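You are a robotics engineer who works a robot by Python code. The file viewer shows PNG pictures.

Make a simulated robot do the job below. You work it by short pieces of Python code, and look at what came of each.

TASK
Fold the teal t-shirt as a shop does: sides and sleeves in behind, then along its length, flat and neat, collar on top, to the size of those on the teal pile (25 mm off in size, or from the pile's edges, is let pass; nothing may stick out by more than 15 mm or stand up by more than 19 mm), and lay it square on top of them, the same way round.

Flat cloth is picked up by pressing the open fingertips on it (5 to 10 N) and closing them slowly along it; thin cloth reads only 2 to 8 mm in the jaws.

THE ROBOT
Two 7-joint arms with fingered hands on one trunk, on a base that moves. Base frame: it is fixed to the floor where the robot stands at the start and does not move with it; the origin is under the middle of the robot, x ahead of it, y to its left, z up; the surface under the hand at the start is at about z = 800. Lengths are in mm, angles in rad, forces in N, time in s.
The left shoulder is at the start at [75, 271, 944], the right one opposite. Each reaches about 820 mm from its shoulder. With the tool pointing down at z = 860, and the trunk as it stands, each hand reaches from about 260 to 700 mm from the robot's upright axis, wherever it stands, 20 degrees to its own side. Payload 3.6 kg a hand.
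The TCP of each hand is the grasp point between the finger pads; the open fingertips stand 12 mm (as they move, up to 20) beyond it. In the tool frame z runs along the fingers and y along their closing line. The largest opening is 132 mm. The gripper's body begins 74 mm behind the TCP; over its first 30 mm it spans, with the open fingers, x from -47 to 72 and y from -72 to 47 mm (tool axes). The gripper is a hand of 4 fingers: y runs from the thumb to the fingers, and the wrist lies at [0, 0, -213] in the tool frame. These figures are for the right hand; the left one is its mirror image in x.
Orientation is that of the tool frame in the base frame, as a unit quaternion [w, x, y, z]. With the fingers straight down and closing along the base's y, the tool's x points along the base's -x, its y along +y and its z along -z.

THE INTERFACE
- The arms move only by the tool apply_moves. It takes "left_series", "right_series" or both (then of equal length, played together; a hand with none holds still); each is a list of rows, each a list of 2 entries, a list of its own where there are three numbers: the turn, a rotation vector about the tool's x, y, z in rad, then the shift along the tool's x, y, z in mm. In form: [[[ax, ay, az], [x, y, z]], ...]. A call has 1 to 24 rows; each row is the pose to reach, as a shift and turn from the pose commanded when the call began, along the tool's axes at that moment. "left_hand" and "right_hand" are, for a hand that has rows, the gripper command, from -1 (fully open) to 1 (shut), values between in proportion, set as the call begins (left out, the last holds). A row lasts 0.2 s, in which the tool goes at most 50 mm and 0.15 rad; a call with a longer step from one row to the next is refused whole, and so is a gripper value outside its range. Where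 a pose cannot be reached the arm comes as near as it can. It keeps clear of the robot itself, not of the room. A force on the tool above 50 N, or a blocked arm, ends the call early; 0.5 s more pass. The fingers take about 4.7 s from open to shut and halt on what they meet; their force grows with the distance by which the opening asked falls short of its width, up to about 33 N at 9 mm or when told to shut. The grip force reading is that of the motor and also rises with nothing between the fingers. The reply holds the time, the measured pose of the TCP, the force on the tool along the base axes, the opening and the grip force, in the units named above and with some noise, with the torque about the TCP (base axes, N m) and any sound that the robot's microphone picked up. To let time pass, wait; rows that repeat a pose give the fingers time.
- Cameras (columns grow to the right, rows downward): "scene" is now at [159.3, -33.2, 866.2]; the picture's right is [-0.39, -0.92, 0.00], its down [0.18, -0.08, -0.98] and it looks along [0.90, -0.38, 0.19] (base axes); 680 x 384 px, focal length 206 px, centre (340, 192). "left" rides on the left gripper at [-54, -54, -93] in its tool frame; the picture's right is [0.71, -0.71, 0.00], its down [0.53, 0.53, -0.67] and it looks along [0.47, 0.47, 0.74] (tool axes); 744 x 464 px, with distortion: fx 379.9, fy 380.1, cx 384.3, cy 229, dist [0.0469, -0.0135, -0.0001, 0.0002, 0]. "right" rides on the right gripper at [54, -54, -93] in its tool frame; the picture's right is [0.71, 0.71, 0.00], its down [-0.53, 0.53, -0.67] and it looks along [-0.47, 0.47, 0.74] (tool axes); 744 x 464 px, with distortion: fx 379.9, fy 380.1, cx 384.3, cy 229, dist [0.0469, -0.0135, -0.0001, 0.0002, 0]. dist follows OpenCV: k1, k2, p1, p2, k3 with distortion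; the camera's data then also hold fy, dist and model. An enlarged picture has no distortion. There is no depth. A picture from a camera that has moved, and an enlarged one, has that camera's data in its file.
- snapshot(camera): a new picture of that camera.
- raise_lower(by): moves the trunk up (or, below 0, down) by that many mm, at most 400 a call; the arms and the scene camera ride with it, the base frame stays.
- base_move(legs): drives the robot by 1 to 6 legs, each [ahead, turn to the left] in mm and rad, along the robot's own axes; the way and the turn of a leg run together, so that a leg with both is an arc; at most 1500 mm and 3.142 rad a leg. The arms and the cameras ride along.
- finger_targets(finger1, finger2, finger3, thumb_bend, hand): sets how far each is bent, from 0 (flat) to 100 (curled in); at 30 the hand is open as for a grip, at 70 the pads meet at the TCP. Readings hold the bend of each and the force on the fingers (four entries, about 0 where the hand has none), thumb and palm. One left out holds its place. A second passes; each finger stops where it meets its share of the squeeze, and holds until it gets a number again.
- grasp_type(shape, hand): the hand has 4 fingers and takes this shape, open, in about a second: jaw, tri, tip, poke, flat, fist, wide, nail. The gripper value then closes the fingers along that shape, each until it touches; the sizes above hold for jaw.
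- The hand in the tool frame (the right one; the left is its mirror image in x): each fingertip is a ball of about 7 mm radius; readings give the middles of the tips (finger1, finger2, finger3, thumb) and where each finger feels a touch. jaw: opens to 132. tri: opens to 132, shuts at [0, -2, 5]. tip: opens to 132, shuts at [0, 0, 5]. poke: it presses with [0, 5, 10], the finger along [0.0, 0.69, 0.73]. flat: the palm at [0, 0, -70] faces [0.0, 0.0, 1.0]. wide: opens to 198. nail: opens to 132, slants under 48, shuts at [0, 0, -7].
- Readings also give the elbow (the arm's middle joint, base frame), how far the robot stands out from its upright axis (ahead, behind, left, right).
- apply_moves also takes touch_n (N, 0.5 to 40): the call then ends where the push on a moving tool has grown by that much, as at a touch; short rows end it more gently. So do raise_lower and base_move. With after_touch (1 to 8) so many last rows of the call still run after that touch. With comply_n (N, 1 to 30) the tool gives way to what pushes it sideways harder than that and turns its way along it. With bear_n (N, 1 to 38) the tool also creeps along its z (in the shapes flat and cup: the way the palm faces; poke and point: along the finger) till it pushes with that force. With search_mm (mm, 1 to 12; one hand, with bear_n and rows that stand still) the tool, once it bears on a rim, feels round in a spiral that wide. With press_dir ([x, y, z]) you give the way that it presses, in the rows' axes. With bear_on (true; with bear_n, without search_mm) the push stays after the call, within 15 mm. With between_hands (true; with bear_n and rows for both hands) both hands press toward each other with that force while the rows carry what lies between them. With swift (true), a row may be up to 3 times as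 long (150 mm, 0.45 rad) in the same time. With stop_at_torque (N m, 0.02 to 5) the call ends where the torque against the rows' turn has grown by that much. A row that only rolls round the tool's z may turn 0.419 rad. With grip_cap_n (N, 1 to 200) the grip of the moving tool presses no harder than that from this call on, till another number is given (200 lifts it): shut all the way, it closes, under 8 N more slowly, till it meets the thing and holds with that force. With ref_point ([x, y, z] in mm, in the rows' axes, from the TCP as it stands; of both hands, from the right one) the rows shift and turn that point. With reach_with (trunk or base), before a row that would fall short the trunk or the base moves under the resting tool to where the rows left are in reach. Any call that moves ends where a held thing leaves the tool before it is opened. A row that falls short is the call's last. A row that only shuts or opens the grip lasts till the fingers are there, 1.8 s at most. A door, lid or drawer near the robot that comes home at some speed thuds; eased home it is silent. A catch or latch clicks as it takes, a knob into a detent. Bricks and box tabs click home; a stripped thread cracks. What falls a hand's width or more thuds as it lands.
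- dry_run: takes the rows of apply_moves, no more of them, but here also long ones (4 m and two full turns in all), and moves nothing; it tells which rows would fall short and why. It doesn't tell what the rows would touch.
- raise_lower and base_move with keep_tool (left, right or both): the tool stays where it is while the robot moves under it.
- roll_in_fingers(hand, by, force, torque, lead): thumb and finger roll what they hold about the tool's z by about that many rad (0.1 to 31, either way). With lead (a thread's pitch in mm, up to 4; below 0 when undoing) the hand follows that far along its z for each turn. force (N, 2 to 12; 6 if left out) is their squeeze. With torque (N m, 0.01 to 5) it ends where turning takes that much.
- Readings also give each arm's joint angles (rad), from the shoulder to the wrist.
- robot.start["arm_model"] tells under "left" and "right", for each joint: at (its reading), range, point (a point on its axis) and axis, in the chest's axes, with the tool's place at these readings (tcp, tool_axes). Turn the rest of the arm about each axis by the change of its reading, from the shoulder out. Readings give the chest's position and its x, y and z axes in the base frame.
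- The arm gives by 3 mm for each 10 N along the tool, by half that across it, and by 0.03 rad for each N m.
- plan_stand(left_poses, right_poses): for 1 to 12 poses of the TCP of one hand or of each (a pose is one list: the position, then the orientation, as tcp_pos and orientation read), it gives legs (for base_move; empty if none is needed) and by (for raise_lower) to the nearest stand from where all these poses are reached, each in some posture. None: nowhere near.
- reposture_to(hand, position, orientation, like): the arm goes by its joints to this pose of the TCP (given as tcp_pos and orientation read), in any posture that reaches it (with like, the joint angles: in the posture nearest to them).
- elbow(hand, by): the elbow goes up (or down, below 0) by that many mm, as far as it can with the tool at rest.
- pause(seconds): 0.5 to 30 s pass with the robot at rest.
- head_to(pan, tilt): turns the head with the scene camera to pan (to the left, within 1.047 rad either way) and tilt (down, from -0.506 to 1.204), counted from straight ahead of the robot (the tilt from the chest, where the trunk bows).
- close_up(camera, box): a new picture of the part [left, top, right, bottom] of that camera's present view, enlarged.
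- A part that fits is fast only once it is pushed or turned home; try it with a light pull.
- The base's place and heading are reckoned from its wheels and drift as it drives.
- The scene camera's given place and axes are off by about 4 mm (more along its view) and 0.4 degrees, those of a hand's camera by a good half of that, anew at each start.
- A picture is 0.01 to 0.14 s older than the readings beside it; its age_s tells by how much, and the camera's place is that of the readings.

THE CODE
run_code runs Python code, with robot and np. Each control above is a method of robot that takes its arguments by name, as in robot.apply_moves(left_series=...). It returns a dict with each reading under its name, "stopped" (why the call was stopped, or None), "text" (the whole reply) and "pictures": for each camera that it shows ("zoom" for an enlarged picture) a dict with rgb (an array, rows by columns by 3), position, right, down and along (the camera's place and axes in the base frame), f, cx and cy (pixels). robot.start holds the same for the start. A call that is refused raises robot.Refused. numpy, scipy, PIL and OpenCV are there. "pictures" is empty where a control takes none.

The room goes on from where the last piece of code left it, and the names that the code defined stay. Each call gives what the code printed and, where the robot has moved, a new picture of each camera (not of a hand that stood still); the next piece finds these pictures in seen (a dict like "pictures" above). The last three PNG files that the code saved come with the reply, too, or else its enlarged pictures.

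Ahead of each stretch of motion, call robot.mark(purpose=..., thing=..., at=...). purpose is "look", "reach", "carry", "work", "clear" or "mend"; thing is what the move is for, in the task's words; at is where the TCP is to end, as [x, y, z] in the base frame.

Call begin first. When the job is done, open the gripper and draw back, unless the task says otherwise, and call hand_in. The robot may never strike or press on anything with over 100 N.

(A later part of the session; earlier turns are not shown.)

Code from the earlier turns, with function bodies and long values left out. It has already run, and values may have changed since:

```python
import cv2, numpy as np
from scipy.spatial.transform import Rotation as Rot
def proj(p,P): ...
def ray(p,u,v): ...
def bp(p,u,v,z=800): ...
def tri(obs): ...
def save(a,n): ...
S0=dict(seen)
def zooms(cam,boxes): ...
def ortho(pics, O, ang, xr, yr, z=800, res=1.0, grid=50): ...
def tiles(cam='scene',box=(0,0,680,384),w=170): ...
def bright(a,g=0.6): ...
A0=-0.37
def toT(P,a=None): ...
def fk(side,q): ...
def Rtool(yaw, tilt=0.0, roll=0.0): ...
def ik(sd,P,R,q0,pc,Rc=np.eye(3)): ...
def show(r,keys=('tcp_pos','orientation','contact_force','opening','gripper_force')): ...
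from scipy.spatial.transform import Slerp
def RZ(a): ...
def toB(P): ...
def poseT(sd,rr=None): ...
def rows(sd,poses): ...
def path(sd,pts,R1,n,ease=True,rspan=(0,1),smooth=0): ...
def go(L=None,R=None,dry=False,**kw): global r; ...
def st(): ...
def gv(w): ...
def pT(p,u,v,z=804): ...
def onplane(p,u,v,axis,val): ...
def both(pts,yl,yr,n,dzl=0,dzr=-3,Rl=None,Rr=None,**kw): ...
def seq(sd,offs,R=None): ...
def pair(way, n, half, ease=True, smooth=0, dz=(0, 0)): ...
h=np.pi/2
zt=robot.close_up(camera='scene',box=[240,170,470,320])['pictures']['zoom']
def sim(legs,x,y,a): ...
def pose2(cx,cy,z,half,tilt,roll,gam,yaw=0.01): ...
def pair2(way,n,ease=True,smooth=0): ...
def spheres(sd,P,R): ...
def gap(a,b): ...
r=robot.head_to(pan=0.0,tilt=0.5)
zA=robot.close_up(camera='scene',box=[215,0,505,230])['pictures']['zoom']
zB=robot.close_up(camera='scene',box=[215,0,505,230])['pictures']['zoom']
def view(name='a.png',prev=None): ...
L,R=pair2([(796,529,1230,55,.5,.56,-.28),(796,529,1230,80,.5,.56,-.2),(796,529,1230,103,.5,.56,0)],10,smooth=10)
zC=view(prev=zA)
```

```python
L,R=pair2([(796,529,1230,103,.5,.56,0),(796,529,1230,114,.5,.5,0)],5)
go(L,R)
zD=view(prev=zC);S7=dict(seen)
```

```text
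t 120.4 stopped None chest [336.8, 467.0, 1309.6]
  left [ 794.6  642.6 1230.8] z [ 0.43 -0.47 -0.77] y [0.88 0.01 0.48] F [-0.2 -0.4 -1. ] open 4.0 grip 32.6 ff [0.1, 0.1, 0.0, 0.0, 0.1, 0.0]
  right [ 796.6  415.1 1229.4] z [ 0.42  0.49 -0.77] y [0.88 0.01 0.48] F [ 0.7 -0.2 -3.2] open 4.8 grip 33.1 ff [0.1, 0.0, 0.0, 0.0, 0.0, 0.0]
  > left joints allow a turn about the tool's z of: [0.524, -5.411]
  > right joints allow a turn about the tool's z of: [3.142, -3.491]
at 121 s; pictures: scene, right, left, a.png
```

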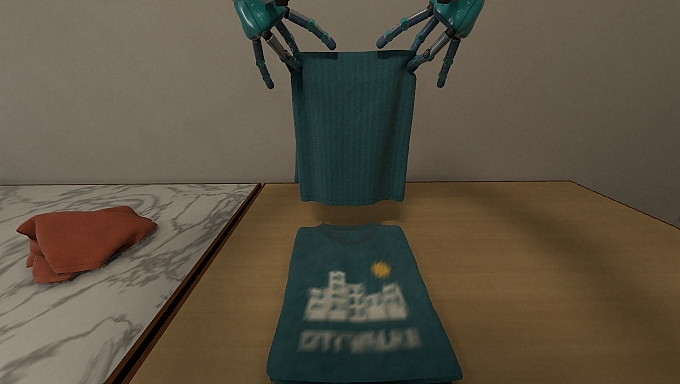

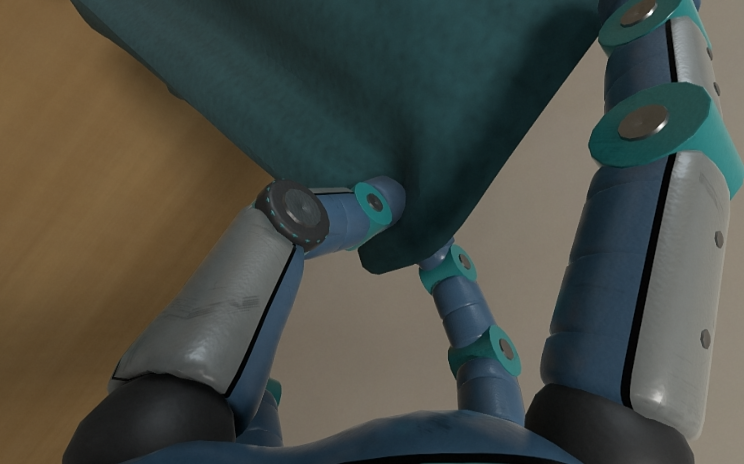

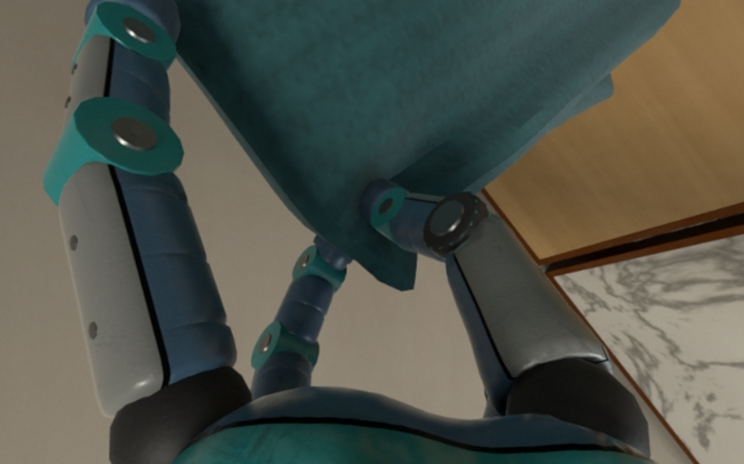

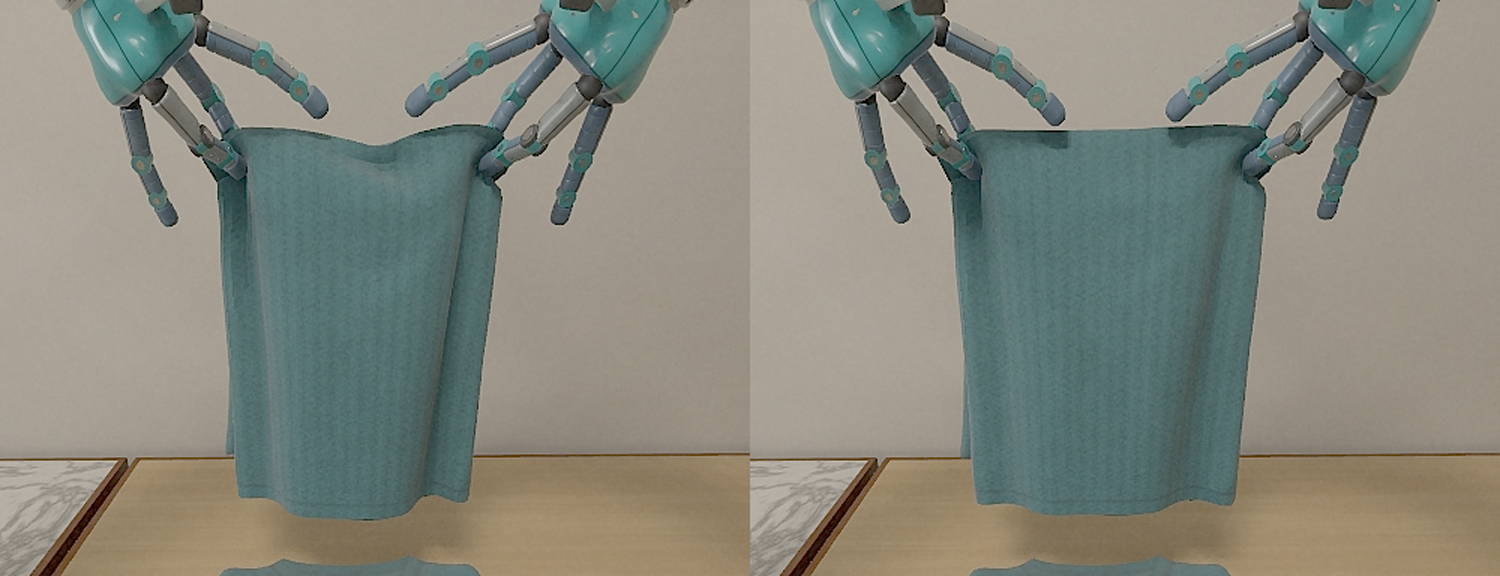

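```python
zh=robot.close_up(camera='scene',box=[285,160,420,236])['pictures']['zoom']
zl=robot.close_up(camera='left',box=[480,0,744,165])['pictures']['zoom']
zr=robot.close_up(camera='right',box=[20,0,284,165])['pictures']['zoom']
save(cv2.resize(bright(zh['rgb'],.5),None,fx=2,fy=2,interpolation=cv2.INTER_CUBIC),'a.png')
save(np.hstack([bright(zl['rgb'],.5),bright(zr['rgb'],.5)]),'b.png')
def hemcurve(p,z,v0,v1):
    im=p['rgb'].astype(float);m=(im[...,1]-im[...,0])>8
    pts=[]
    for u in range(im.shape[1]):
        c=np.where(m[v0:v1,u])[0]
        if len(c)>3 and c[0]==0:
            e=c[np.r_[np.diff(c)>2,True]][0];pts.append((u+.5,v0+e+1))
    P=np.array([toT(bp(p,u,v,z)) for u,v in pts]);return np.array(pts),P
pts,P=hemcurve(zh,915,150,300)
print(P[::25].round())
```

```text
[[858. 680. 915.]
 [802. 657. 915.]
 [804. 643. 915.]
 [803. 629. 915.]
 [796. 615. 915.]
 [786. 600. 915.]
 [781. 587. 915.]
 [780. 573. 915.]
 [781. 560. 915.]
 [782. 547. 915.]
 [781. 533. 915.]
 [781. 520. 915.]
 [781. 507. 915.]
 [783. 493. 915.]
 [785. 479. 915.]
 [791. 465. 915.]
 [803. 450. 915.]
 [811. 434. 915.]
 [811. 420. 915.]
 [806. 407. 915.]
 [800. 395. 915.]
 [832. 373. 915.]]
at 124 s; pictures: a.png, b.png
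```

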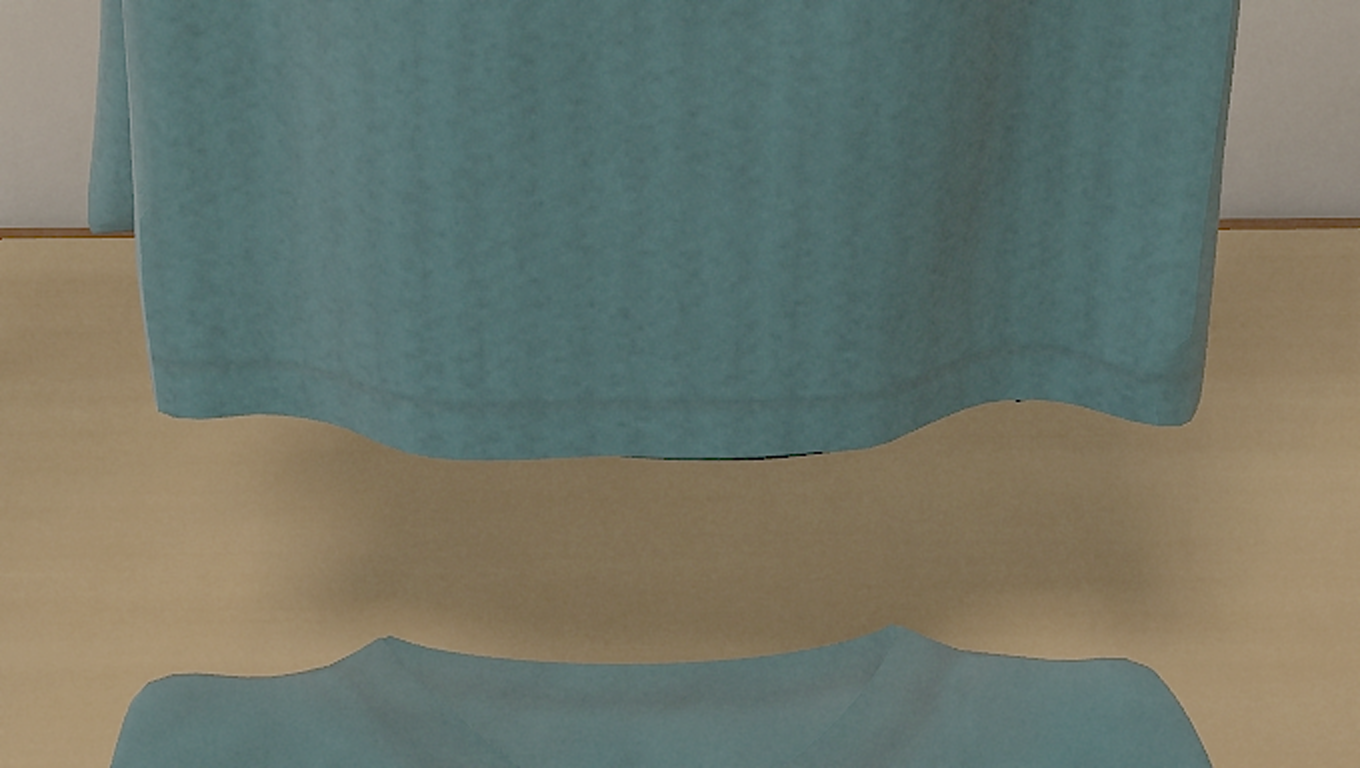

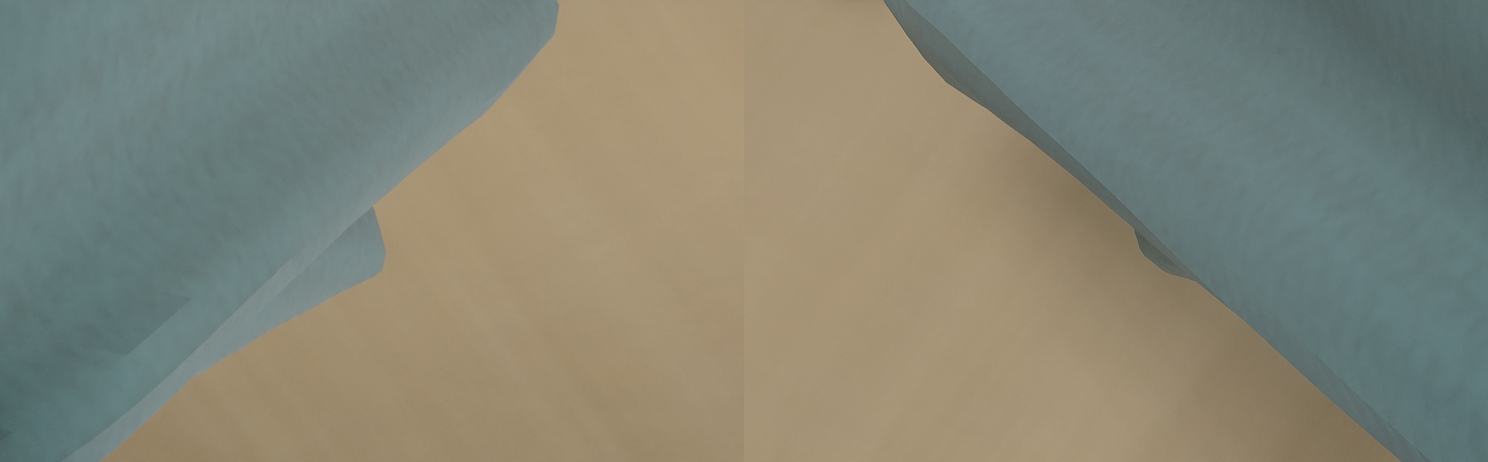

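```python
for n,obs in dict(hemL=[(zh,80,205),(zl,555,35)],hemL2=[(zh,78,190),(zl,486,115)],hemR=[(zh,597,210),(zr,160,25)],hemR2=[(zh,600,200),(zr,202,81)],colL=[(zh,45,114),(zl,383,270)]).items():
    X,e=tri(obs);print(n,toT(X).round(),np.round(e,1))
for z in(900,915,930,945): print(z,'colR',pT(zr,402,258,z),'colL',pT(zl,383,270,z),'hemR',pT(zr,202,81,z))
for z in(905,915,925):
    pts,P=hemcurve(zh,z,150,300);k=(pts[:,0]>80)&(pts[:,0]<597);Q=P[k][:,:2]
    from scipy.ndimage import uniform_filter1d
    Q=uniform_filter1d(Q,15,axis=0,mode='nearest')
    print(z,'hem arc',np.linalg.norm(np.diff(Q,axis=0),axis=1).sum().round(),'chord',np.linalg.norm(Q[0]-Q[-1]).round(),Q[0].round(),Q[-1].round())
```

```text
hemL [789. 664. 925.] [0.7 0.7]
hemL2 [812. 671. 921.] [1.9 1.9]
hemR [781. 389. 927.] [1.1 1.1]
hemR2 [795. 384. 925.] [1. 1.]
colL [842. 690. 954.] [0.5 0.5]
900 colR [870.1 371.6 900. ] colL [864.1 698.5 900. ] hemR [801.7 382.5 900. ]
915 colR [863.6 373.3 915. ] colL [857.9 696.3 915. ] hemR [797.8 383.8 915. ]
930 colR [857.1 374.9 930. ] colL [851.7 694.  930. ] hemR [793.9 385.  930. ]
945 colR [850.6 376.6 945. ] colL [845.4 691.8 945. ] hemR [790.  386.3 945. ]
905 hem arc 331.0 chord 298.0 [821. 669.] [835. 372.]
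915 hem arc 320.0 chord 288.0 [804. 666.] [818. 378.]
925 hem arc 309.0 chord 278.0 [788. 662.] [801. 384.]
at 124 s; pictures: none, as the robot has not moved
```

```python
def pair3(way,n,ease=True,smooth=0):
    # way rows: cx,cy,z,half,tilt,roll,gam,yaw
    W=np.array(way,float);D=np.diff(W,axis=0)
    d=np.r_[0,np.cumsum(np.sqrt((D[:,:4]**2).sum(1)+((250*D[:,4:])**2).sum(1))+1e-6)]
    v=np.minimum(1,np.minimum(np.arange(1,n+1),np.arange(n,0,-1))/3.) if ease else np.ones(n);t=np.cumsum(v)/v.sum()
    L=[];R=[]
    for u in t:
        w=min(smooth,u*d[-1],(1-u)*d[-1]);ss=u*d[-1]+np.linspace(-w,w,9)
        a,b=pose2(*[np.interp(ss,d,W[:,i]).mean() for i in range(8)]);L.append(a);R.append(b)
    return L,R
def base():
    b=r['robot x, y, heading'];p=toT([b[0],b[1],0]);return round(p[0],1),round(p[1],1),round(b[2]-A0,3)
legs=[[-70,-0.8],[25,-0.77],[-0+470,0],[25,0.6],[62,0.97]]
print(base(),sim(legs,*base()))
L,R=pair3([(796,529,1230,114,.5,.5,0,.01),(720,535,1236,114,.4,.3,0,.3),(610,545,1238,114,.2,.1,0,1.0),(560,550,1238,114,.15,0,0,h)],20,smooth=60)
go(L,R,dry=True)
```

```text
(np.float64(142.5), np.float64(556.0), 0.004) [(80, 582, -0.8), (89, 560, -1.57), (91, 90, -1.57), (99, 66, -0.97), (151, 39, 0.0)]
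every row is in reach
left fingertips at the last pose, as now bent (base frame): [[686.0, 325.0, 1235.0], [621.0, 368.0, 1236.0], [546.0, 380.0, 1234.0], [616.0, 355.0, 1235.0]]
right fingertips at the last pose, as now bent (base frame): [[757.0, 298.0, 1232.0], [833.0, 284.0, 1233.0], [905.0, 240.0, 1235.0], [828.0, 271.0, 1233.0]]
at 124 s; pictures: scene
```

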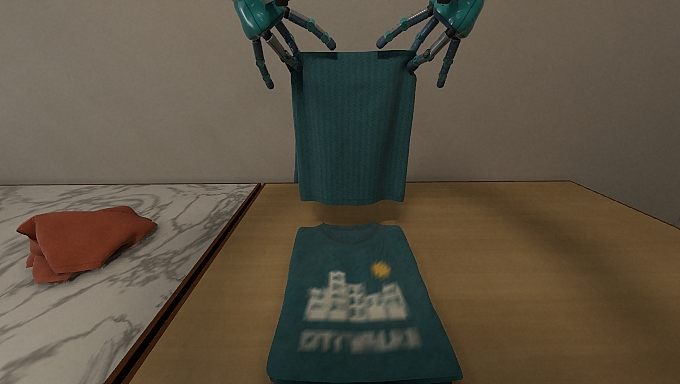

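```python
robot.mark(purpose="mend", thing="teal t-shirt, back to the table to refold its sides", at=toB([645,-150,820]).round().tolist())
go(L,R)
legs=[[-70,-0.8],[25,-0.77],[490,0],[25,0.6],[55,0.97]]
print(sim(legs,*base()))
r=robot.base_move(legs=legs);st();print(base())
r=robot.head_to(pan=0.0,tilt=0.7)
```

```text
t 128.4 stopped None chest [336.7, 467.1, 1309.6]
  left [ 446.4  551.2 1238.1] z [-0.    0.15 -0.99] y [0.   0.99 0.15] F [ 0.2 -0.  -0.7] open 3.9 grip 32.7 ff [0.0, 0.0, 0.1, 0.0, 0.0, 0.0]
  right [ 674.3  550.9 1236.3] z [-0.    0.15 -0.99] y [0.   0.99 0.15] F [ 0.1 -0.4 -1.3] open 4.8 grip 33.1 ff [0.0, 0.0, 0.0, 0.0, 0.0, 0.2]
  > left joints allow a turn about the tool's z of: [3.142, -3.84]
  > right joints allow a turn about the tool's z of: [3.491, -2.269]
[(80, 582, -0.8), (89, 560, -1.57), (91, 70, -1.57), (99, 46, -0.97), (146, 22, 0.0)]
t 134.6 stopped stopped in leg 2: the robot was blocked (base on something outside, behind, 0.24 m up); the commanded pose is now the measured one chest [348.2, 473.7, 1309.3]
  left [ 185.4  268.2 1237.6] z [ 0.15  0.02 -0.99] y [0.98 0.13 0.15] F [ 0.3 -0.1 -0.6] open 3.9 grip 32.9 ff [0.0, 0.0, 0.1, 0.0, 0.1, 0.1]
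  right [ 214.4   41.2 1235.8] z [ 0.15  0.02 -0.99] y [0.98 0.13 0.15] F [ 0.  -0.3 -1.2] open 4.8 grip 33.5 ff [0.1, 0.0, 0.1, 0.0, 0.0, 0.0]
  > stops so far: 1
  > stopped in leg 2: the robot was blocked (base on something outside, behind, 0.24 m up); the commanded pose is now the measured one
(np.float64(150.2), np.float64(571.5), -1.436)
at 136 s; pictures: scene, right, left
```

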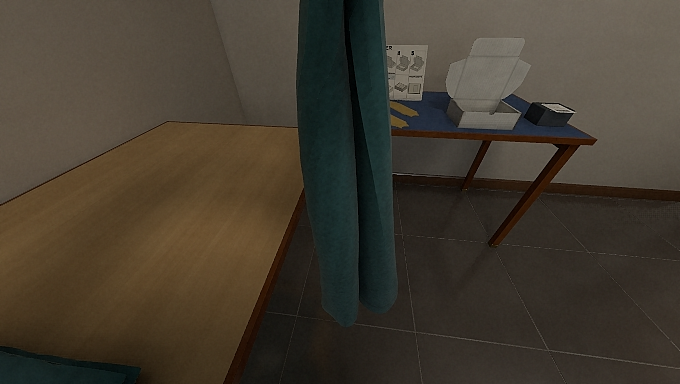

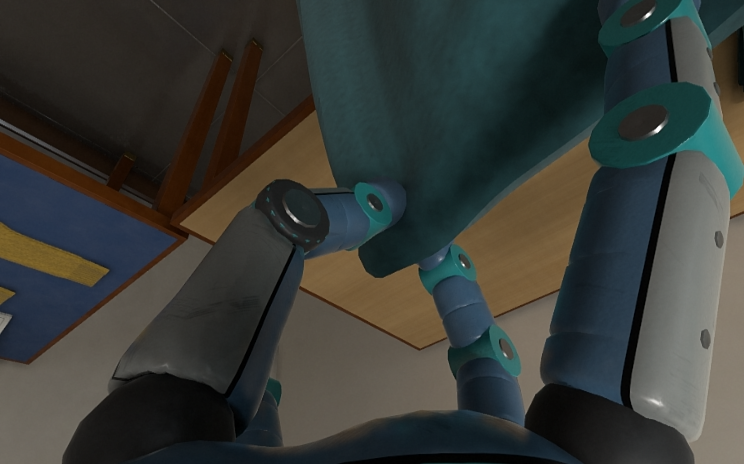

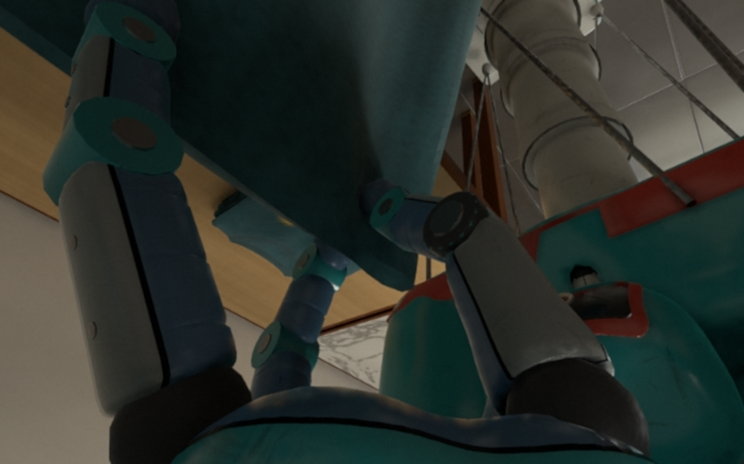

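```python
sc=seen['scene']
print('edge',pT(sc,224,381,800),pT(sc,262,283,800),pT(sc,302,188,800),'far corner',pT(sc,167,121,800),'pile',pT(sc,140,367,850))
print('blue',pT(sc,597,141,800),pT(sc,392,131,800),'blue leg foot',pT(sc,492,246,0))
print('near right feet',pT(seen['right'],225,52,0),pT(seen['right'],255,40,0))
print('S0 left feet',pT(S0['scene'],221,283,0),pT(S0['scene'],222,260,0),pT(S0['scene'],99,209,0))
zl=robot.close_up(camera='left',box=[420,0,744,260])['pictures']['zoom']
save(bright(zl['rgb'],.55),'a.png');print(r['stands out'],r['text'])
```

```text
edge [345.3 382.1 800. ] [351.8 239.7 800. ] [355.6 -56.9 800. ] far corner [1177.1 -486.1  800. ] pile [438.8 387.9 850. ]
blue [-789.  -530.9  800. ] [  60.9 -516.7  800. ] blue leg foot [-744.9 -566.2    0. ]
near right feet [ 344.3 -548.     0. ] [ 380.2 -444.6    0. ]
S0 left feet [367.7 846.    0. ] [477.  944.1   0. ] [ 467.7 2110.7    0. ]
[620.0, 260.0, 340.0, 340.0] time: 135.8
left_tcp_pos: [269.6, 184.5, 1238.0]
left_orientation: [0.059, 0.784, 0.617, 0.046]
left_contact_force: [0.6, -0.1, -0.7]
left_torque: [-0.01, 0.09, 0.04]
left_opening: 3.9
left_gripper_force: 33.1
left_shape: tip
left_bend: [27.0, 65.0, 28.0, 70.0]
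left_finger forces: [0.0, 0.0, 0.0, 0.0, 0.1, 0.1]
left_fingertips: [[-76.2, 0.2, 4.1], [-0.9, 15.7, 5.2], [75.2, 0.2, 4.4], [0.0, 2.6, 2.9]]
left_joint angles: [1.923, 0.41, -1.253, 1.768, -1.175, 1.682, 0.19]
left_elbow: [513.1, 97.8, 1450.1]
right_tcp_pos: [214.1, -38.0, 1235.8]
right_orientation: [0.057, 0.784, 0.616, 0.047]
right_contact_force: [-0.7, 0.0, -1.4]
right_torque: [0.02, -0.13, 0.03]
right_opening: 4.8
right_gripper_force: 33.2
right_shape: tip
right_bend: [27.0, 65.0, 18.0, 70.0]
right_finger forces: [0.0, 0.0, 0.0, 0.1, 0.0, 0.0]
right_fingertips: [[75.6, -0.8, 4.1], [0.2, 15.2, 5.7], [-83.4, 0.2, 0.9], [0.4, 1.0, 3.6]]
right_joint angles: [1.634, 0.335, -0.934, 0.991, 1.525, -1.768, -0.576]
right_elbow: [21.1, 193.0, 1362.0]
trunk travel left (down, up): [-586.0, 89.0]
robot x, y, heading: [346.6, 478.2, -1.806]
stands out: [620.0, 260.0, 340.0, 340.0]
chest position: [348.5, 475.2, 1309.2]
chest axes: [[-0.2311, -0.9729, -0.0027], [0.9729, -0.2311, 0.0001], [-0.0007, -0.0026, 1.0]]
head pan, tilt: [0.0, 0.698]
stops so far: 1
at 138 s; pictures: a.png
```

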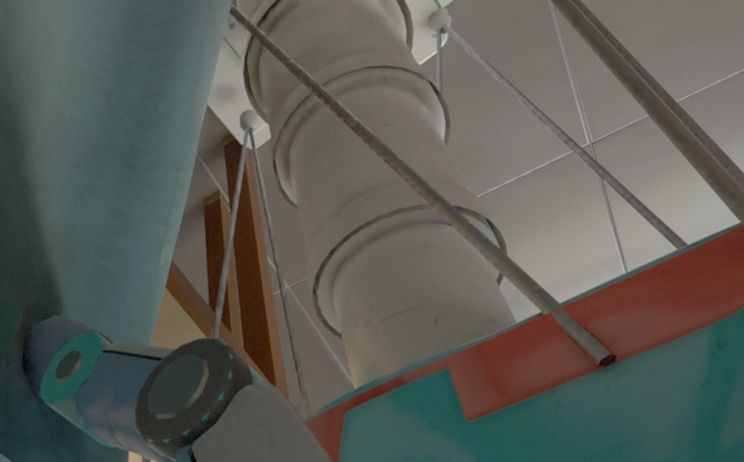

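```python
def simc(legs,x,y,a,c):
    x+=c*np.cos(a);y+=c*np.sin(a);out=[]
    for s_,t in legs:
        for i in range(50):
            a+=t/100;x+=s_/50*np.cos(a);y+=s_/50*np.sin(a);a+=t/100
        out.append((round(x-c*np.cos(a)),round(y-c*np.sin(a)),round(float(a),2)))
    return out
legs=[[90,0],[150,-0.24],[255,0],[20,0.8],[15,0.89]]
for c in(0,30,60): print(c,simc(legs,*base(),c))
r=robot.base_move(legs=legs);st();print(base())
```

```text
0 [(162, 482, -1.44), (165, 332, -1.68), (138, 79, -1.68), (143, 60, -0.88), (157, 54, 0.01)]
30 [(162, 482, -1.44), (172, 332, -1.68), (145, 79, -1.68), (128, 53, -0.88), (131, 24, 0.01)]
60 [(162, 482, -1.44), (179, 333, -1.68), (152, 79, -1.68), (113, 47, -0.88), (105, -6, 0.01)]
t 146.4 stopped None chest [140.1, -77.9, 1309.1]
  left [ 459.   -39.6 1238. ] z [ 0.    0.15 -0.99] y [0.04 0.99 0.15] F [-0.9 -0.1 -1.5] open 4.0 grip 32.9 ff [0.0, 0.1, 0.0, 0.0, 0.1, 0.0]
  right [ 689.1  -50.8 1237. ] z [ 0.01  0.15 -0.99] y [0.04 0.99 0.15] F [-0.9 -1.1 -1.6] open 4.8 grip 33.1 ff [0.0, 0.1, 0.0, 0.0, 0.0, 0.1]
  > stops so far: 1
(np.float64(156.5), np.float64(-16.7), -0.038)
at 146 s; pictures: scene, right, left
```

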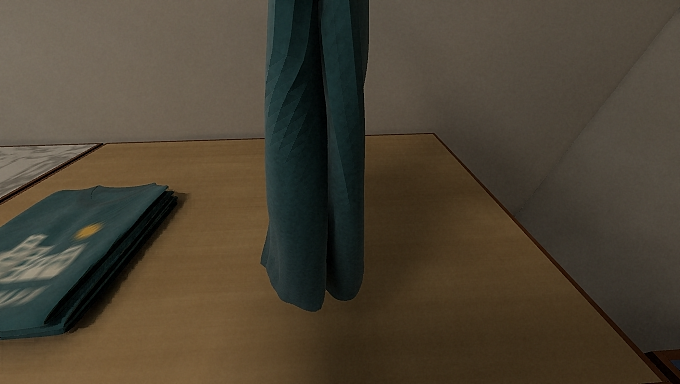

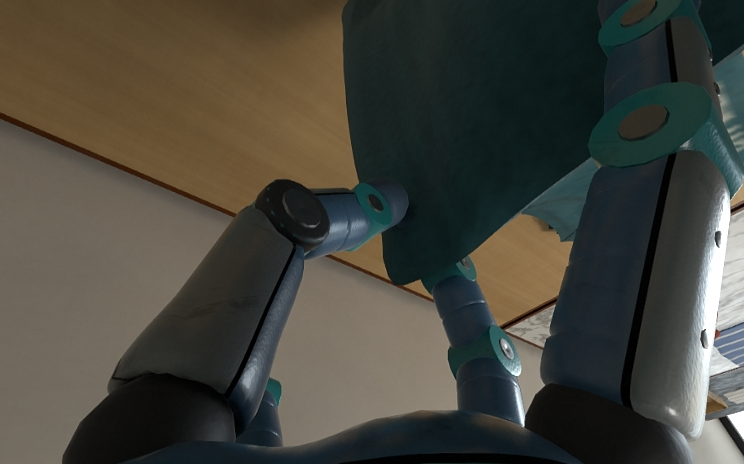

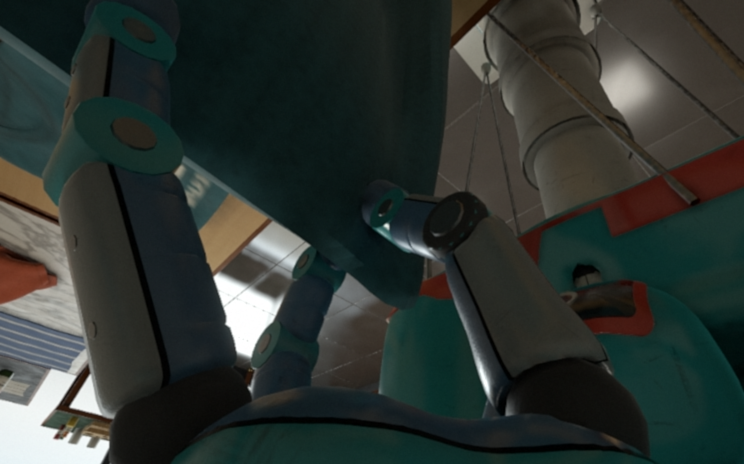

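```python
st();print(base())
sc=robot.snapshot(camera='scene')['pictures']['scene']
print('far edge',pT(sc,105,144,800),pT(sc,433,133,800),'right edge',pT(sc,520,222,800),pT(sc,650,362,800))
o1,_=ortho([sc],(0,0),A0,(300,1200),(-600,750),z=800,res=1.0)
save(o1,'o1.png')
print('pile near right',pT(sc,44,322,848),pT(sc,66,333,808),'far right',pT(sc,166,186,857))
```

```text
t 146.4 stopped None chest [140.1, -77.9, 1309.1]
  left [ 459.   -39.6 1238. ] z [ 0.    0.15 -0.99] y [0.04 0.99 0.15] F [-0.9 -0.1 -1.5] open 4.0 grip 32.9 ff [0.0, 0.1, 0.0, 0.0, 0.1, 0.0]
  right [ 689.1  -50.8 1237. ] z [ 0.01  0.15 -0.99] y [0.04 0.99 0.15] F [-0.9 -1.1 -1.6] open 4.8 grip 33.1 ff [0.0, 0.1, 0.0, 0.0, 0.0, 0.1]
  > stops so far: 1
(np.float64(156.5), np.float64(-16.7), -0.038)
far edge [1130.7  913.9  800. ] [1184.9 -473.7  800. ] right edge [ 653.5 -491.   800. ] [ 375.3 -489.8  800. ]
pile near right [447.4 415.2 848. ] [444.4 413.8 808. ] far right [762.7 419.9 857. ]
at 150 s; pictures: o1.png
```

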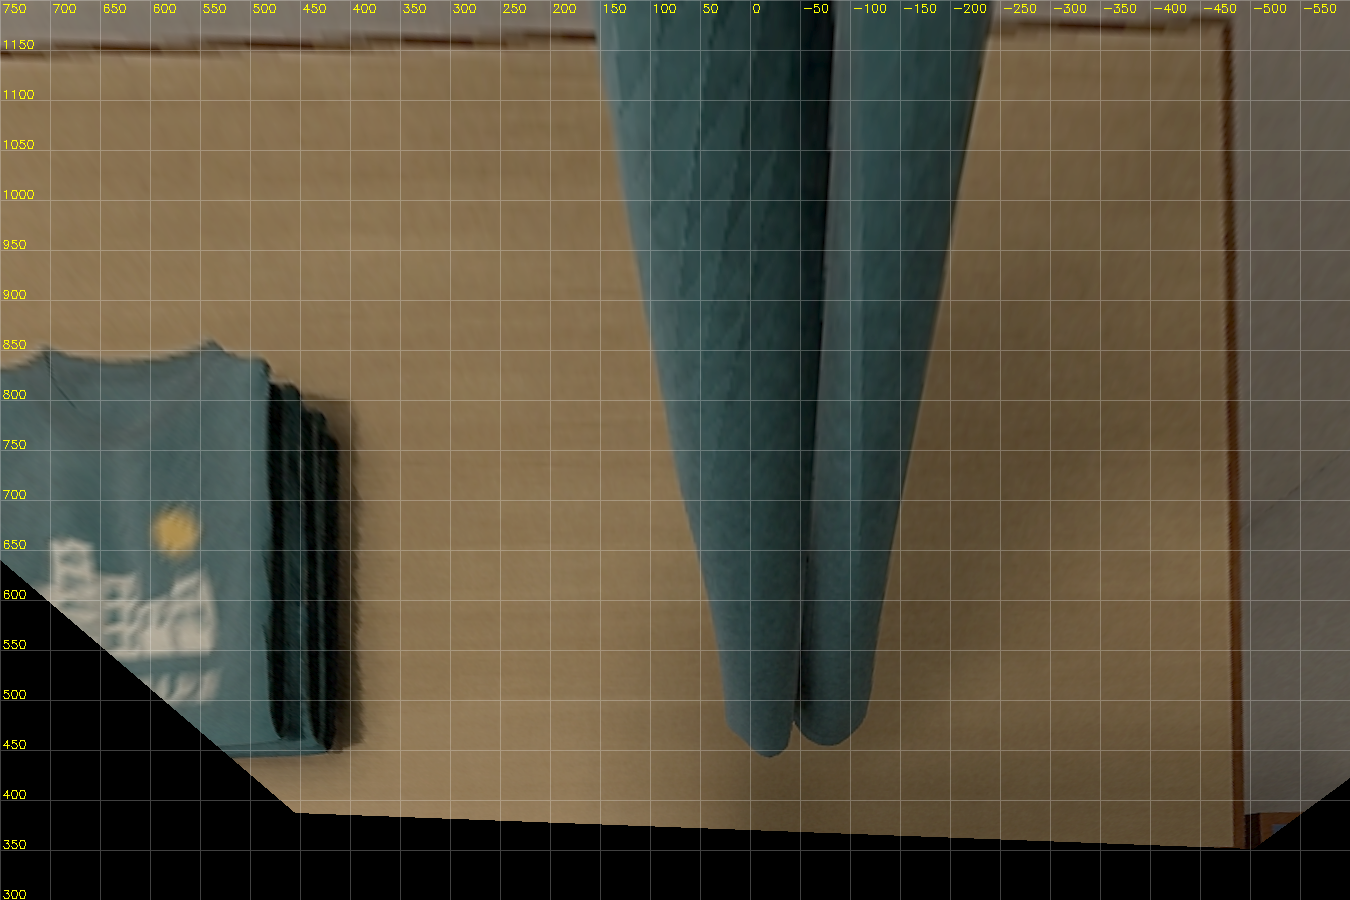

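```python
r=robot.raise_lower(by=-70);st()
P0=(poseT('left')[0]+poseT('right')[0])/2
L1,R1=pair3([(*P0,114,.15,0,0,h-.04),(550,140,1160,114,.45,0,0,h)],9)
go(L1,R1,dry=True)
L,R=pair3([(*P0,114,.15,0,0,h-.04),(550,140,1160,114,.45,0,0,h),(550,105,1110,114,.45,0,0,h),(550,-160,848,114,.15,0,0,h),(550,-192,827,114,.08,0,0,h)],24)
go(L,R,dry=True)
```

```text
t 151.8 stopped None chest [144.4, -73.6, 1238.7]
  left [ 460.7  -35.  1168.1] z [ 0.    0.15 -0.99] y [0.04 0.99 0.15] F [ 0.2  0.4 -0.6] open 4.0 grip 33.1 ff [0.0, 0.0, 0.0, 0.1, 0.0, 0.0]
  right [ 690.5  -46.6 1167.6] z [ 0.    0.15 -0.99] y [0.04 0.99 0.15] F [ 0.2 -0.2 -1.3] open 5.0 grip 32.9 ff [0.0, 0.0, 0.1, 0.1, 0.0, 0.1]
  > stops so far: 1
right hand would fall short: row 9 (row 9: the arm would meet the robot's body; short by 9.0 mm and 0.017 rad; no clear posture reaches the last pose from here; it does with the base 300.0 mm ahead and 0.0 to the left and the trunk moved by -300.0; it does with the tool turned by [0.244, -0.087, 0.0] rad about the base axes; with reach_with the robot looks for a place from which the rows are in reach)
left fingertips at the last pose, as now bent (base frame): [[529.0, -53.0, 1158.0], [464.0, -11.0, 1164.0], [388.0, 2.0, 1157.0], [459.0, -24.0, 1158.0]]
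right fingertips at the last pose, as now bent (base frame): [[599.0, -80.0, 1154.0], [675.0, -94.0, 1160.0], [747.0, -138.0, 1157.0], [670.0, -107.0, 1156.0]]
left hand would fall short: row 20, 21, 22, 23, 24 (row 20: the arm would meet the robot's body; short by 20.0 mm and 0.017 rad; no clear posture reaches the last pose from here; it does with the tool turned by [-0.489, 0.192, 0.0] rad about the base axes; with reach_with the robot looks for a place from which the rows are in reach)
left fingertips at the last pose, as now bent (base frame): [[410.0, -363.0, 823.0], [345.0, -320.0, 823.0], [269.0, -309.0, 823.0], [339.0, -334.0, 823.0]]
right fingertips at the last pose, as now bent (base frame): [[480.0, -391.0, 820.0], [556.0, -404.0, 820.0], [628.0, -448.0, 823.0], [551.0, -417.0, 821.0]]
at 152 s; pictures: scene, right, left
```

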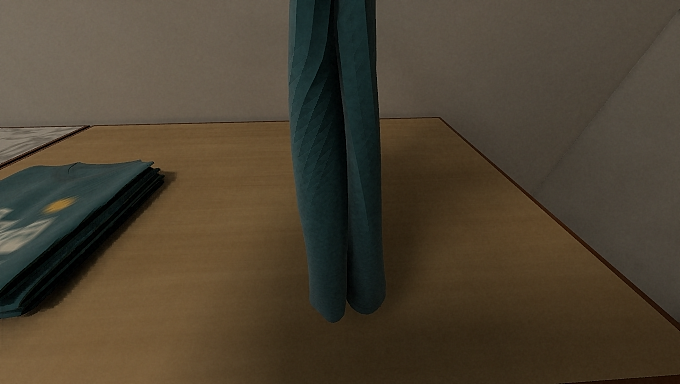

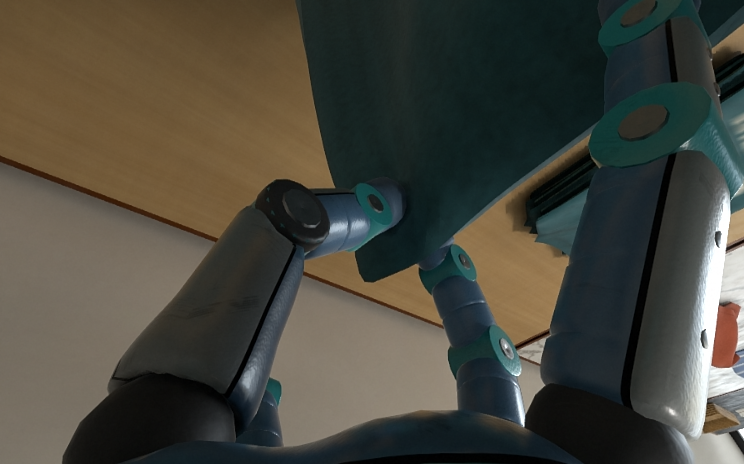

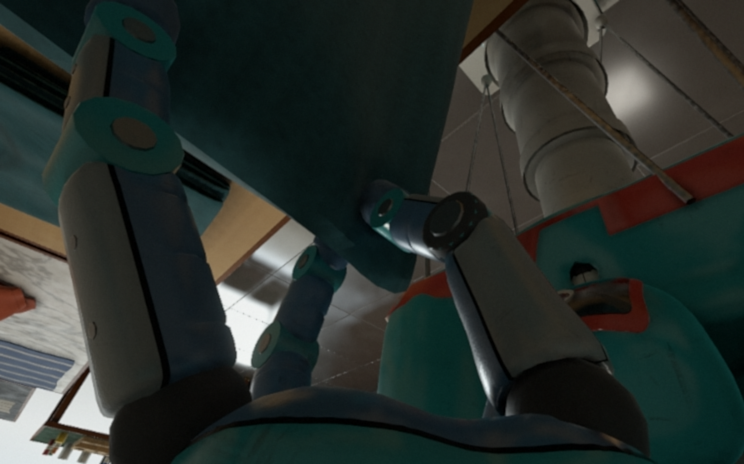

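```python
def dry(L,R):
    a={}
    if L is not None:a['left_series']=rows('left',L)
    if R is not None:a['right_series']=rows('right',R)
    t=robot.dry_run(**a)['text']
    return ' | '.join(l[:170] for l in t.split('\n') if 'fingertips' not in l)
for yw,c0,te in((h,(565,130),-.35),(h-.15,(585,135),-.25),(h-.25,(600,140),-.15),(h-.25,(610,140),-.3)):
    dv=np.array([np.cos(yw),np.sin(yw)]);c0=np.array(c0,float)
    W=[(*P0,114,.15,0,0,h-.04),(*c0,1160,114,.6,0,0,yw),(*(c0-30*dv),1110,114,.55,0,0,yw),(*(c0-295*dv),850,114,te+.05,0,0,yw),(*(c0-322*dv),830,114,te,0,0,yw)]
    L1,R1=pair3(W[:2],9);L,R=pair3(W,24)
    print(round(yw,2),c0,te,'\n  ',dry(L1,R1),'\n  ',dry(L,R))
```

```text
1.57 [565. 130.] -0.35 
   every row is in reach 
   every row is in reach
1.42 [585. 135.] -0.25 
   every row is in reach 
   every row is in reach
1.32 [600. 140.] -0.15 
   every row is in reach 
   every row is in reach
1.32 [610. 140.] -0.3 
   every row is in reach 
   every row is in reach
at 153 s; pictures: scene
```

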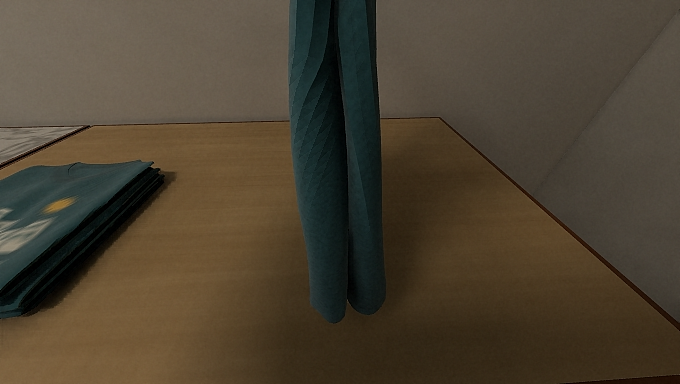

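```python
yw=h;dv=np.array([0,1.]);c0=np.array([565,130.]);te=-.33
W=[(*P0,114,.15,0,0,h-.04),(*c0,1160,114,.6,0,0,yw),(*(c0-30*dv),1110,114,.55,0,0,yw),(*(c0-295*dv),850,114,te+.05,0,0,yw),(*(c0-322*dv),831,114,te,0,0,yw)]
go(*pair3(W[:2],10))
L,R=pair3(W[1:],20,smooth=15);print(dry(L,R));go(L,R)
```

```text
t 155.2 stopped None chest [144.9, -73.7, 1238.5]
  left [ 451.6  130.2 1160.8] z [-0.    0.56 -0.83] y [-0.    0.83  0.56] F [ 0.7  0.2 -0.2] open 4.0 grip 32.9 ff [0.0, 0.0, 0.0, 0.0, 0.0, 0.0]
  right [ 678.4  130.3 1158.2] z [ 0.    0.57 -0.82] y [-0.    0.82  0.57] F [ 0.1 -1.1 -3.6] open 5.0 grip 32.9 ff [0.0, 0.1, 0.1, 0.0, 0.0, 0.0]
  > left joints allow a turn about the tool's z of: [3.316, -3.665]
  > right joints allow a turn about the tool's z of: [2.269, -2.269]
  > stops so far: 1
every row is in reach
t 159.9 stopped None chest [144.6, -73.1, 1239.1]
  left [ 450.8 -190.6  831.2] z [ 0.   -0.32 -0.95] y [ 0.01  0.95 -0.32] F [0.3 1.  1.5] open 4.2 grip 33.3 ff [0.0, 0.0, 0.1, 0.1, 0.0, 0.0]
  right [ 678.6 -191.8  830.3] z [-0.   -0.33 -0.95] y [-0.    0.95 -0.33] F [0.3 1.3 3.1] open 5.0 grip 32.7 ff [0.0, 0.0, 0.1, 0.0, 0.0, 0.0]
  > left joints allow a turn about the tool's z of: [0.175, -2.967]
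  > right joints allow a turn about the tool's z of: [4.189, -2.269]
  > stops so far: 1
at 160 s; pictures: scene, right, left
```

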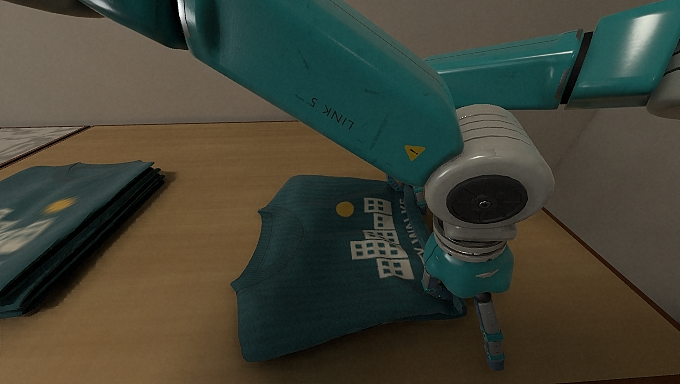

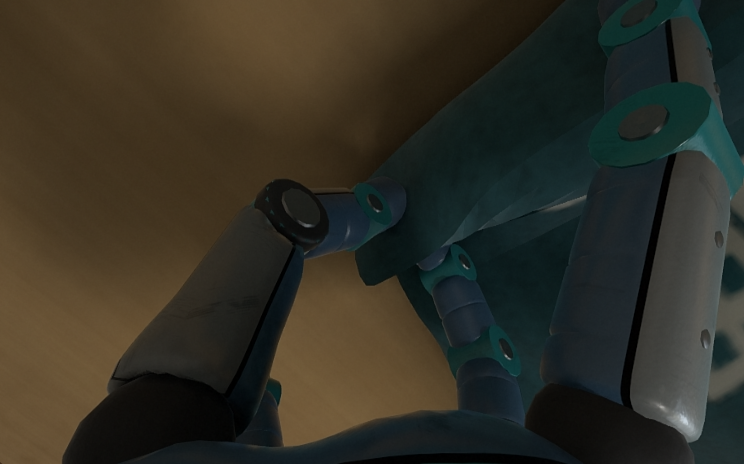

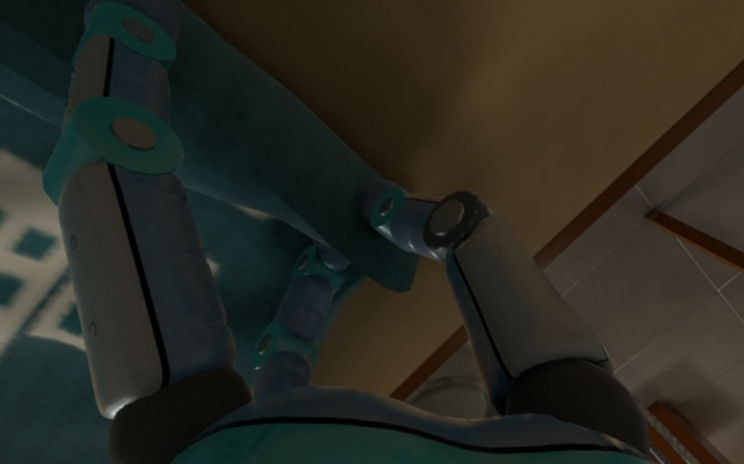

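```python
robot.mark(purpose="mend", thing="teal t-shirt, let go to regrip at the corners", at=toB([560,-230,960]).round().tolist())
offs=[(0,-1,0),(0,-3,1),(0,-6,2),(0,-9,3),(0,-12,5),(0,-14,10),(0,-14,22),(0,-10,45)]
L=seq('left',offs);R=seq('right',offs)
def cont(first,pts,R1,n,rspan=(0,1),smooth=0):
    P0,R0=first[-1];W=np.array([P0]+[np.array(p,float) for p in pts])
    d=np.r_[0,np.cumsum(np.linalg.norm(np.diff(W,axis=0),axis=1)+1e-6)]
    v=np.minimum(1,np.minimum(np.arange(2,n+2),np.arange(n,0,-1))/3.);t=np.cumsum(v)/v.sum()
    sl=Slerp([0,1],Rot.from_matrix([R0,R1]));out=list(first)
    for u in t:
        w=min(smooth,u*d[-1],(1-u)*d[-1]);ss=u*d[-1]+np.linspace(-w,w,9)
        out.append((np.array([np.interp(ss,d,W[:,i]).mean() for i in range(3)]),sl(np.clip((u-rspan[0])/(rspan[1]-rspan[0]),0,1)).as_matrix()))
    return out
L=cont(L,[(460,-120,960),(490,300,990)],Rtool(0),16,smooth=50)
R=cont(R,[(660,-230,950),(560,-280,985)],Rtool(0.6),16,smooth=30)
print(dry(L,R));go(L,R,left_hand=gv(44),right_hand=gv(40))
T=tiles(box=(200,150,520,384),w=140);S8=dict(seen)
o,_=ortho([seen['scene']]+T,(0,0),A0,(320,820),(-300,250),z=812,res=0.6)
save(o,'o1.png')
```

```text
every row is in reach
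t 166.2 stopped None chest [144.7, -73.2, 1238.8]
  left [489.3 300.8 987.8] z [-0. -0. -1.] y [ 1. -0. -0.] F [-0.1  0.4 -0.1] open 45.1 grip 0.1 ff [0.0, 0.1, 0.0, 0.0, 0.1, 0.0]
  right [ 560.2 -280.4  984.9] z [-0.  0. -1.] y [0.82 0.57 0.  ] F [ 0.6 -0.2  0.1] open 39.5 grip 0.0 ff [0.0, 0.0, 0.0, 0.1, 0.0, 0.1]
  > left joints allow a turn about the tool's z of: [0.873, -4.887]
  > right joints allow a turn about the tool's z of: [2.618, -3.491]
  > stops so far: 1
at 166 s; pictures: scene, right, left, o1.png
```

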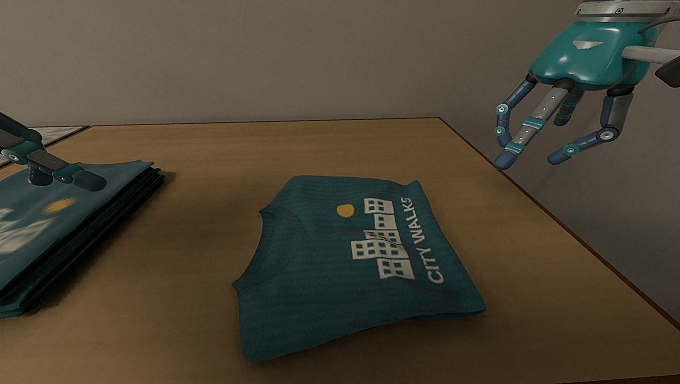

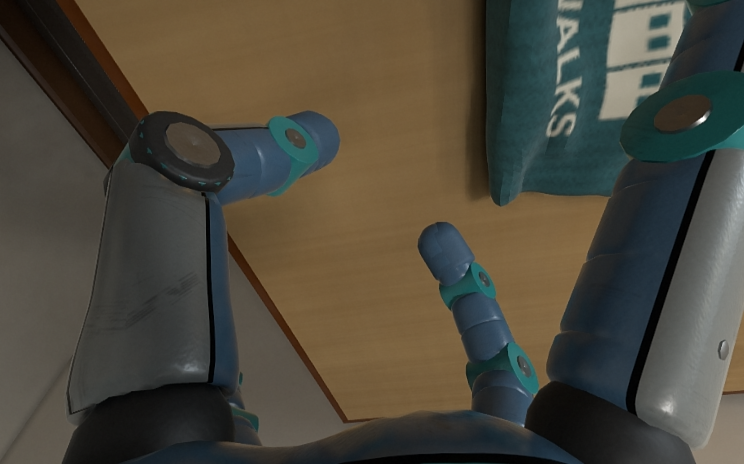

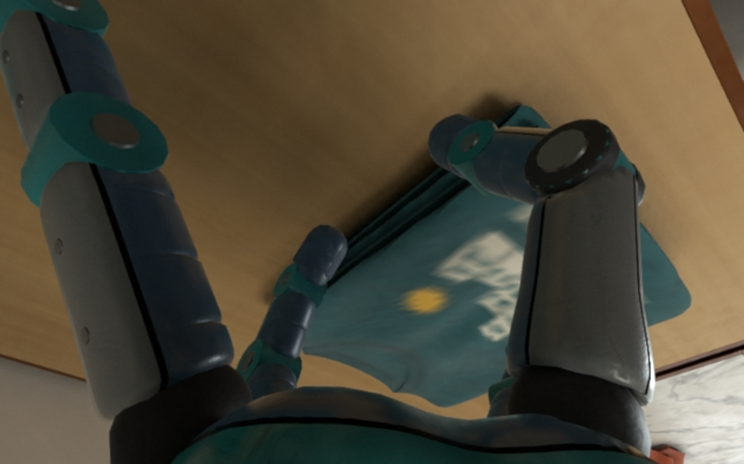

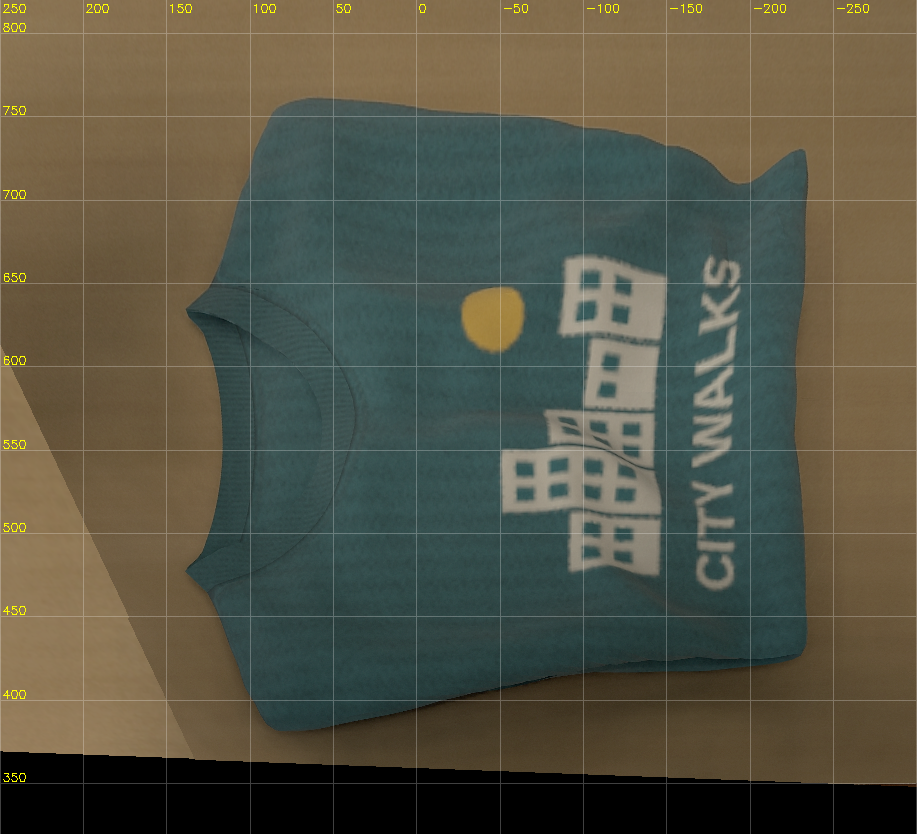

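```python
robot.mark(purpose="mend", thing="teal t-shirt, near shoulder corner", at=toB([393,55,815]).round().tolist())
r=robot.base_move(legs=[[-45,0.056]]);st();print(base())
Rr=Rtool(h,0,-0.15);print(Rr[:,2])
R=path('right',[[440,-40,930],[393,55,880]],Rr,14,rspan=(0,.8),smooth=40)
L=path('left',[[470,330,990]],Rtool(np.pi*0.55),14)
print(dry(L,R))
print(dry(None,R+[(np.array([393,55,815.]),Rr)]))
```

```text
t 167.4 stopped None chest [98.7, -58.6, 1239.0]
  left [424.2 315.6 988.2] z [ 0. -0. -1.] y [1.   0.05 0.  ] F [-0.3  0.5  0.8] open 45.1 grip 0.2 ff [0.0, 0.0, 0.0, 0.0, 0.1, 0.1]
  right [ 525.4 -260.8  985.5] z [ 0.  0. -1.] y [0.79 0.61 0.  ] F [ 0.2 -0.  -0.1] open 39.5 grip 0.1 ff [0.0, 0.1, 0.0, 0.1, 0.0, 0.1]
  > stops so far: 1
(np.float64(110.4), np.float64(-19.1), 0.016)
[ 1.49438132e-01 -9.15044653e-18 -9.88771078e-01]
every row is in reach
every row is in reach
at 167 s; pictures: scene, right, left
```

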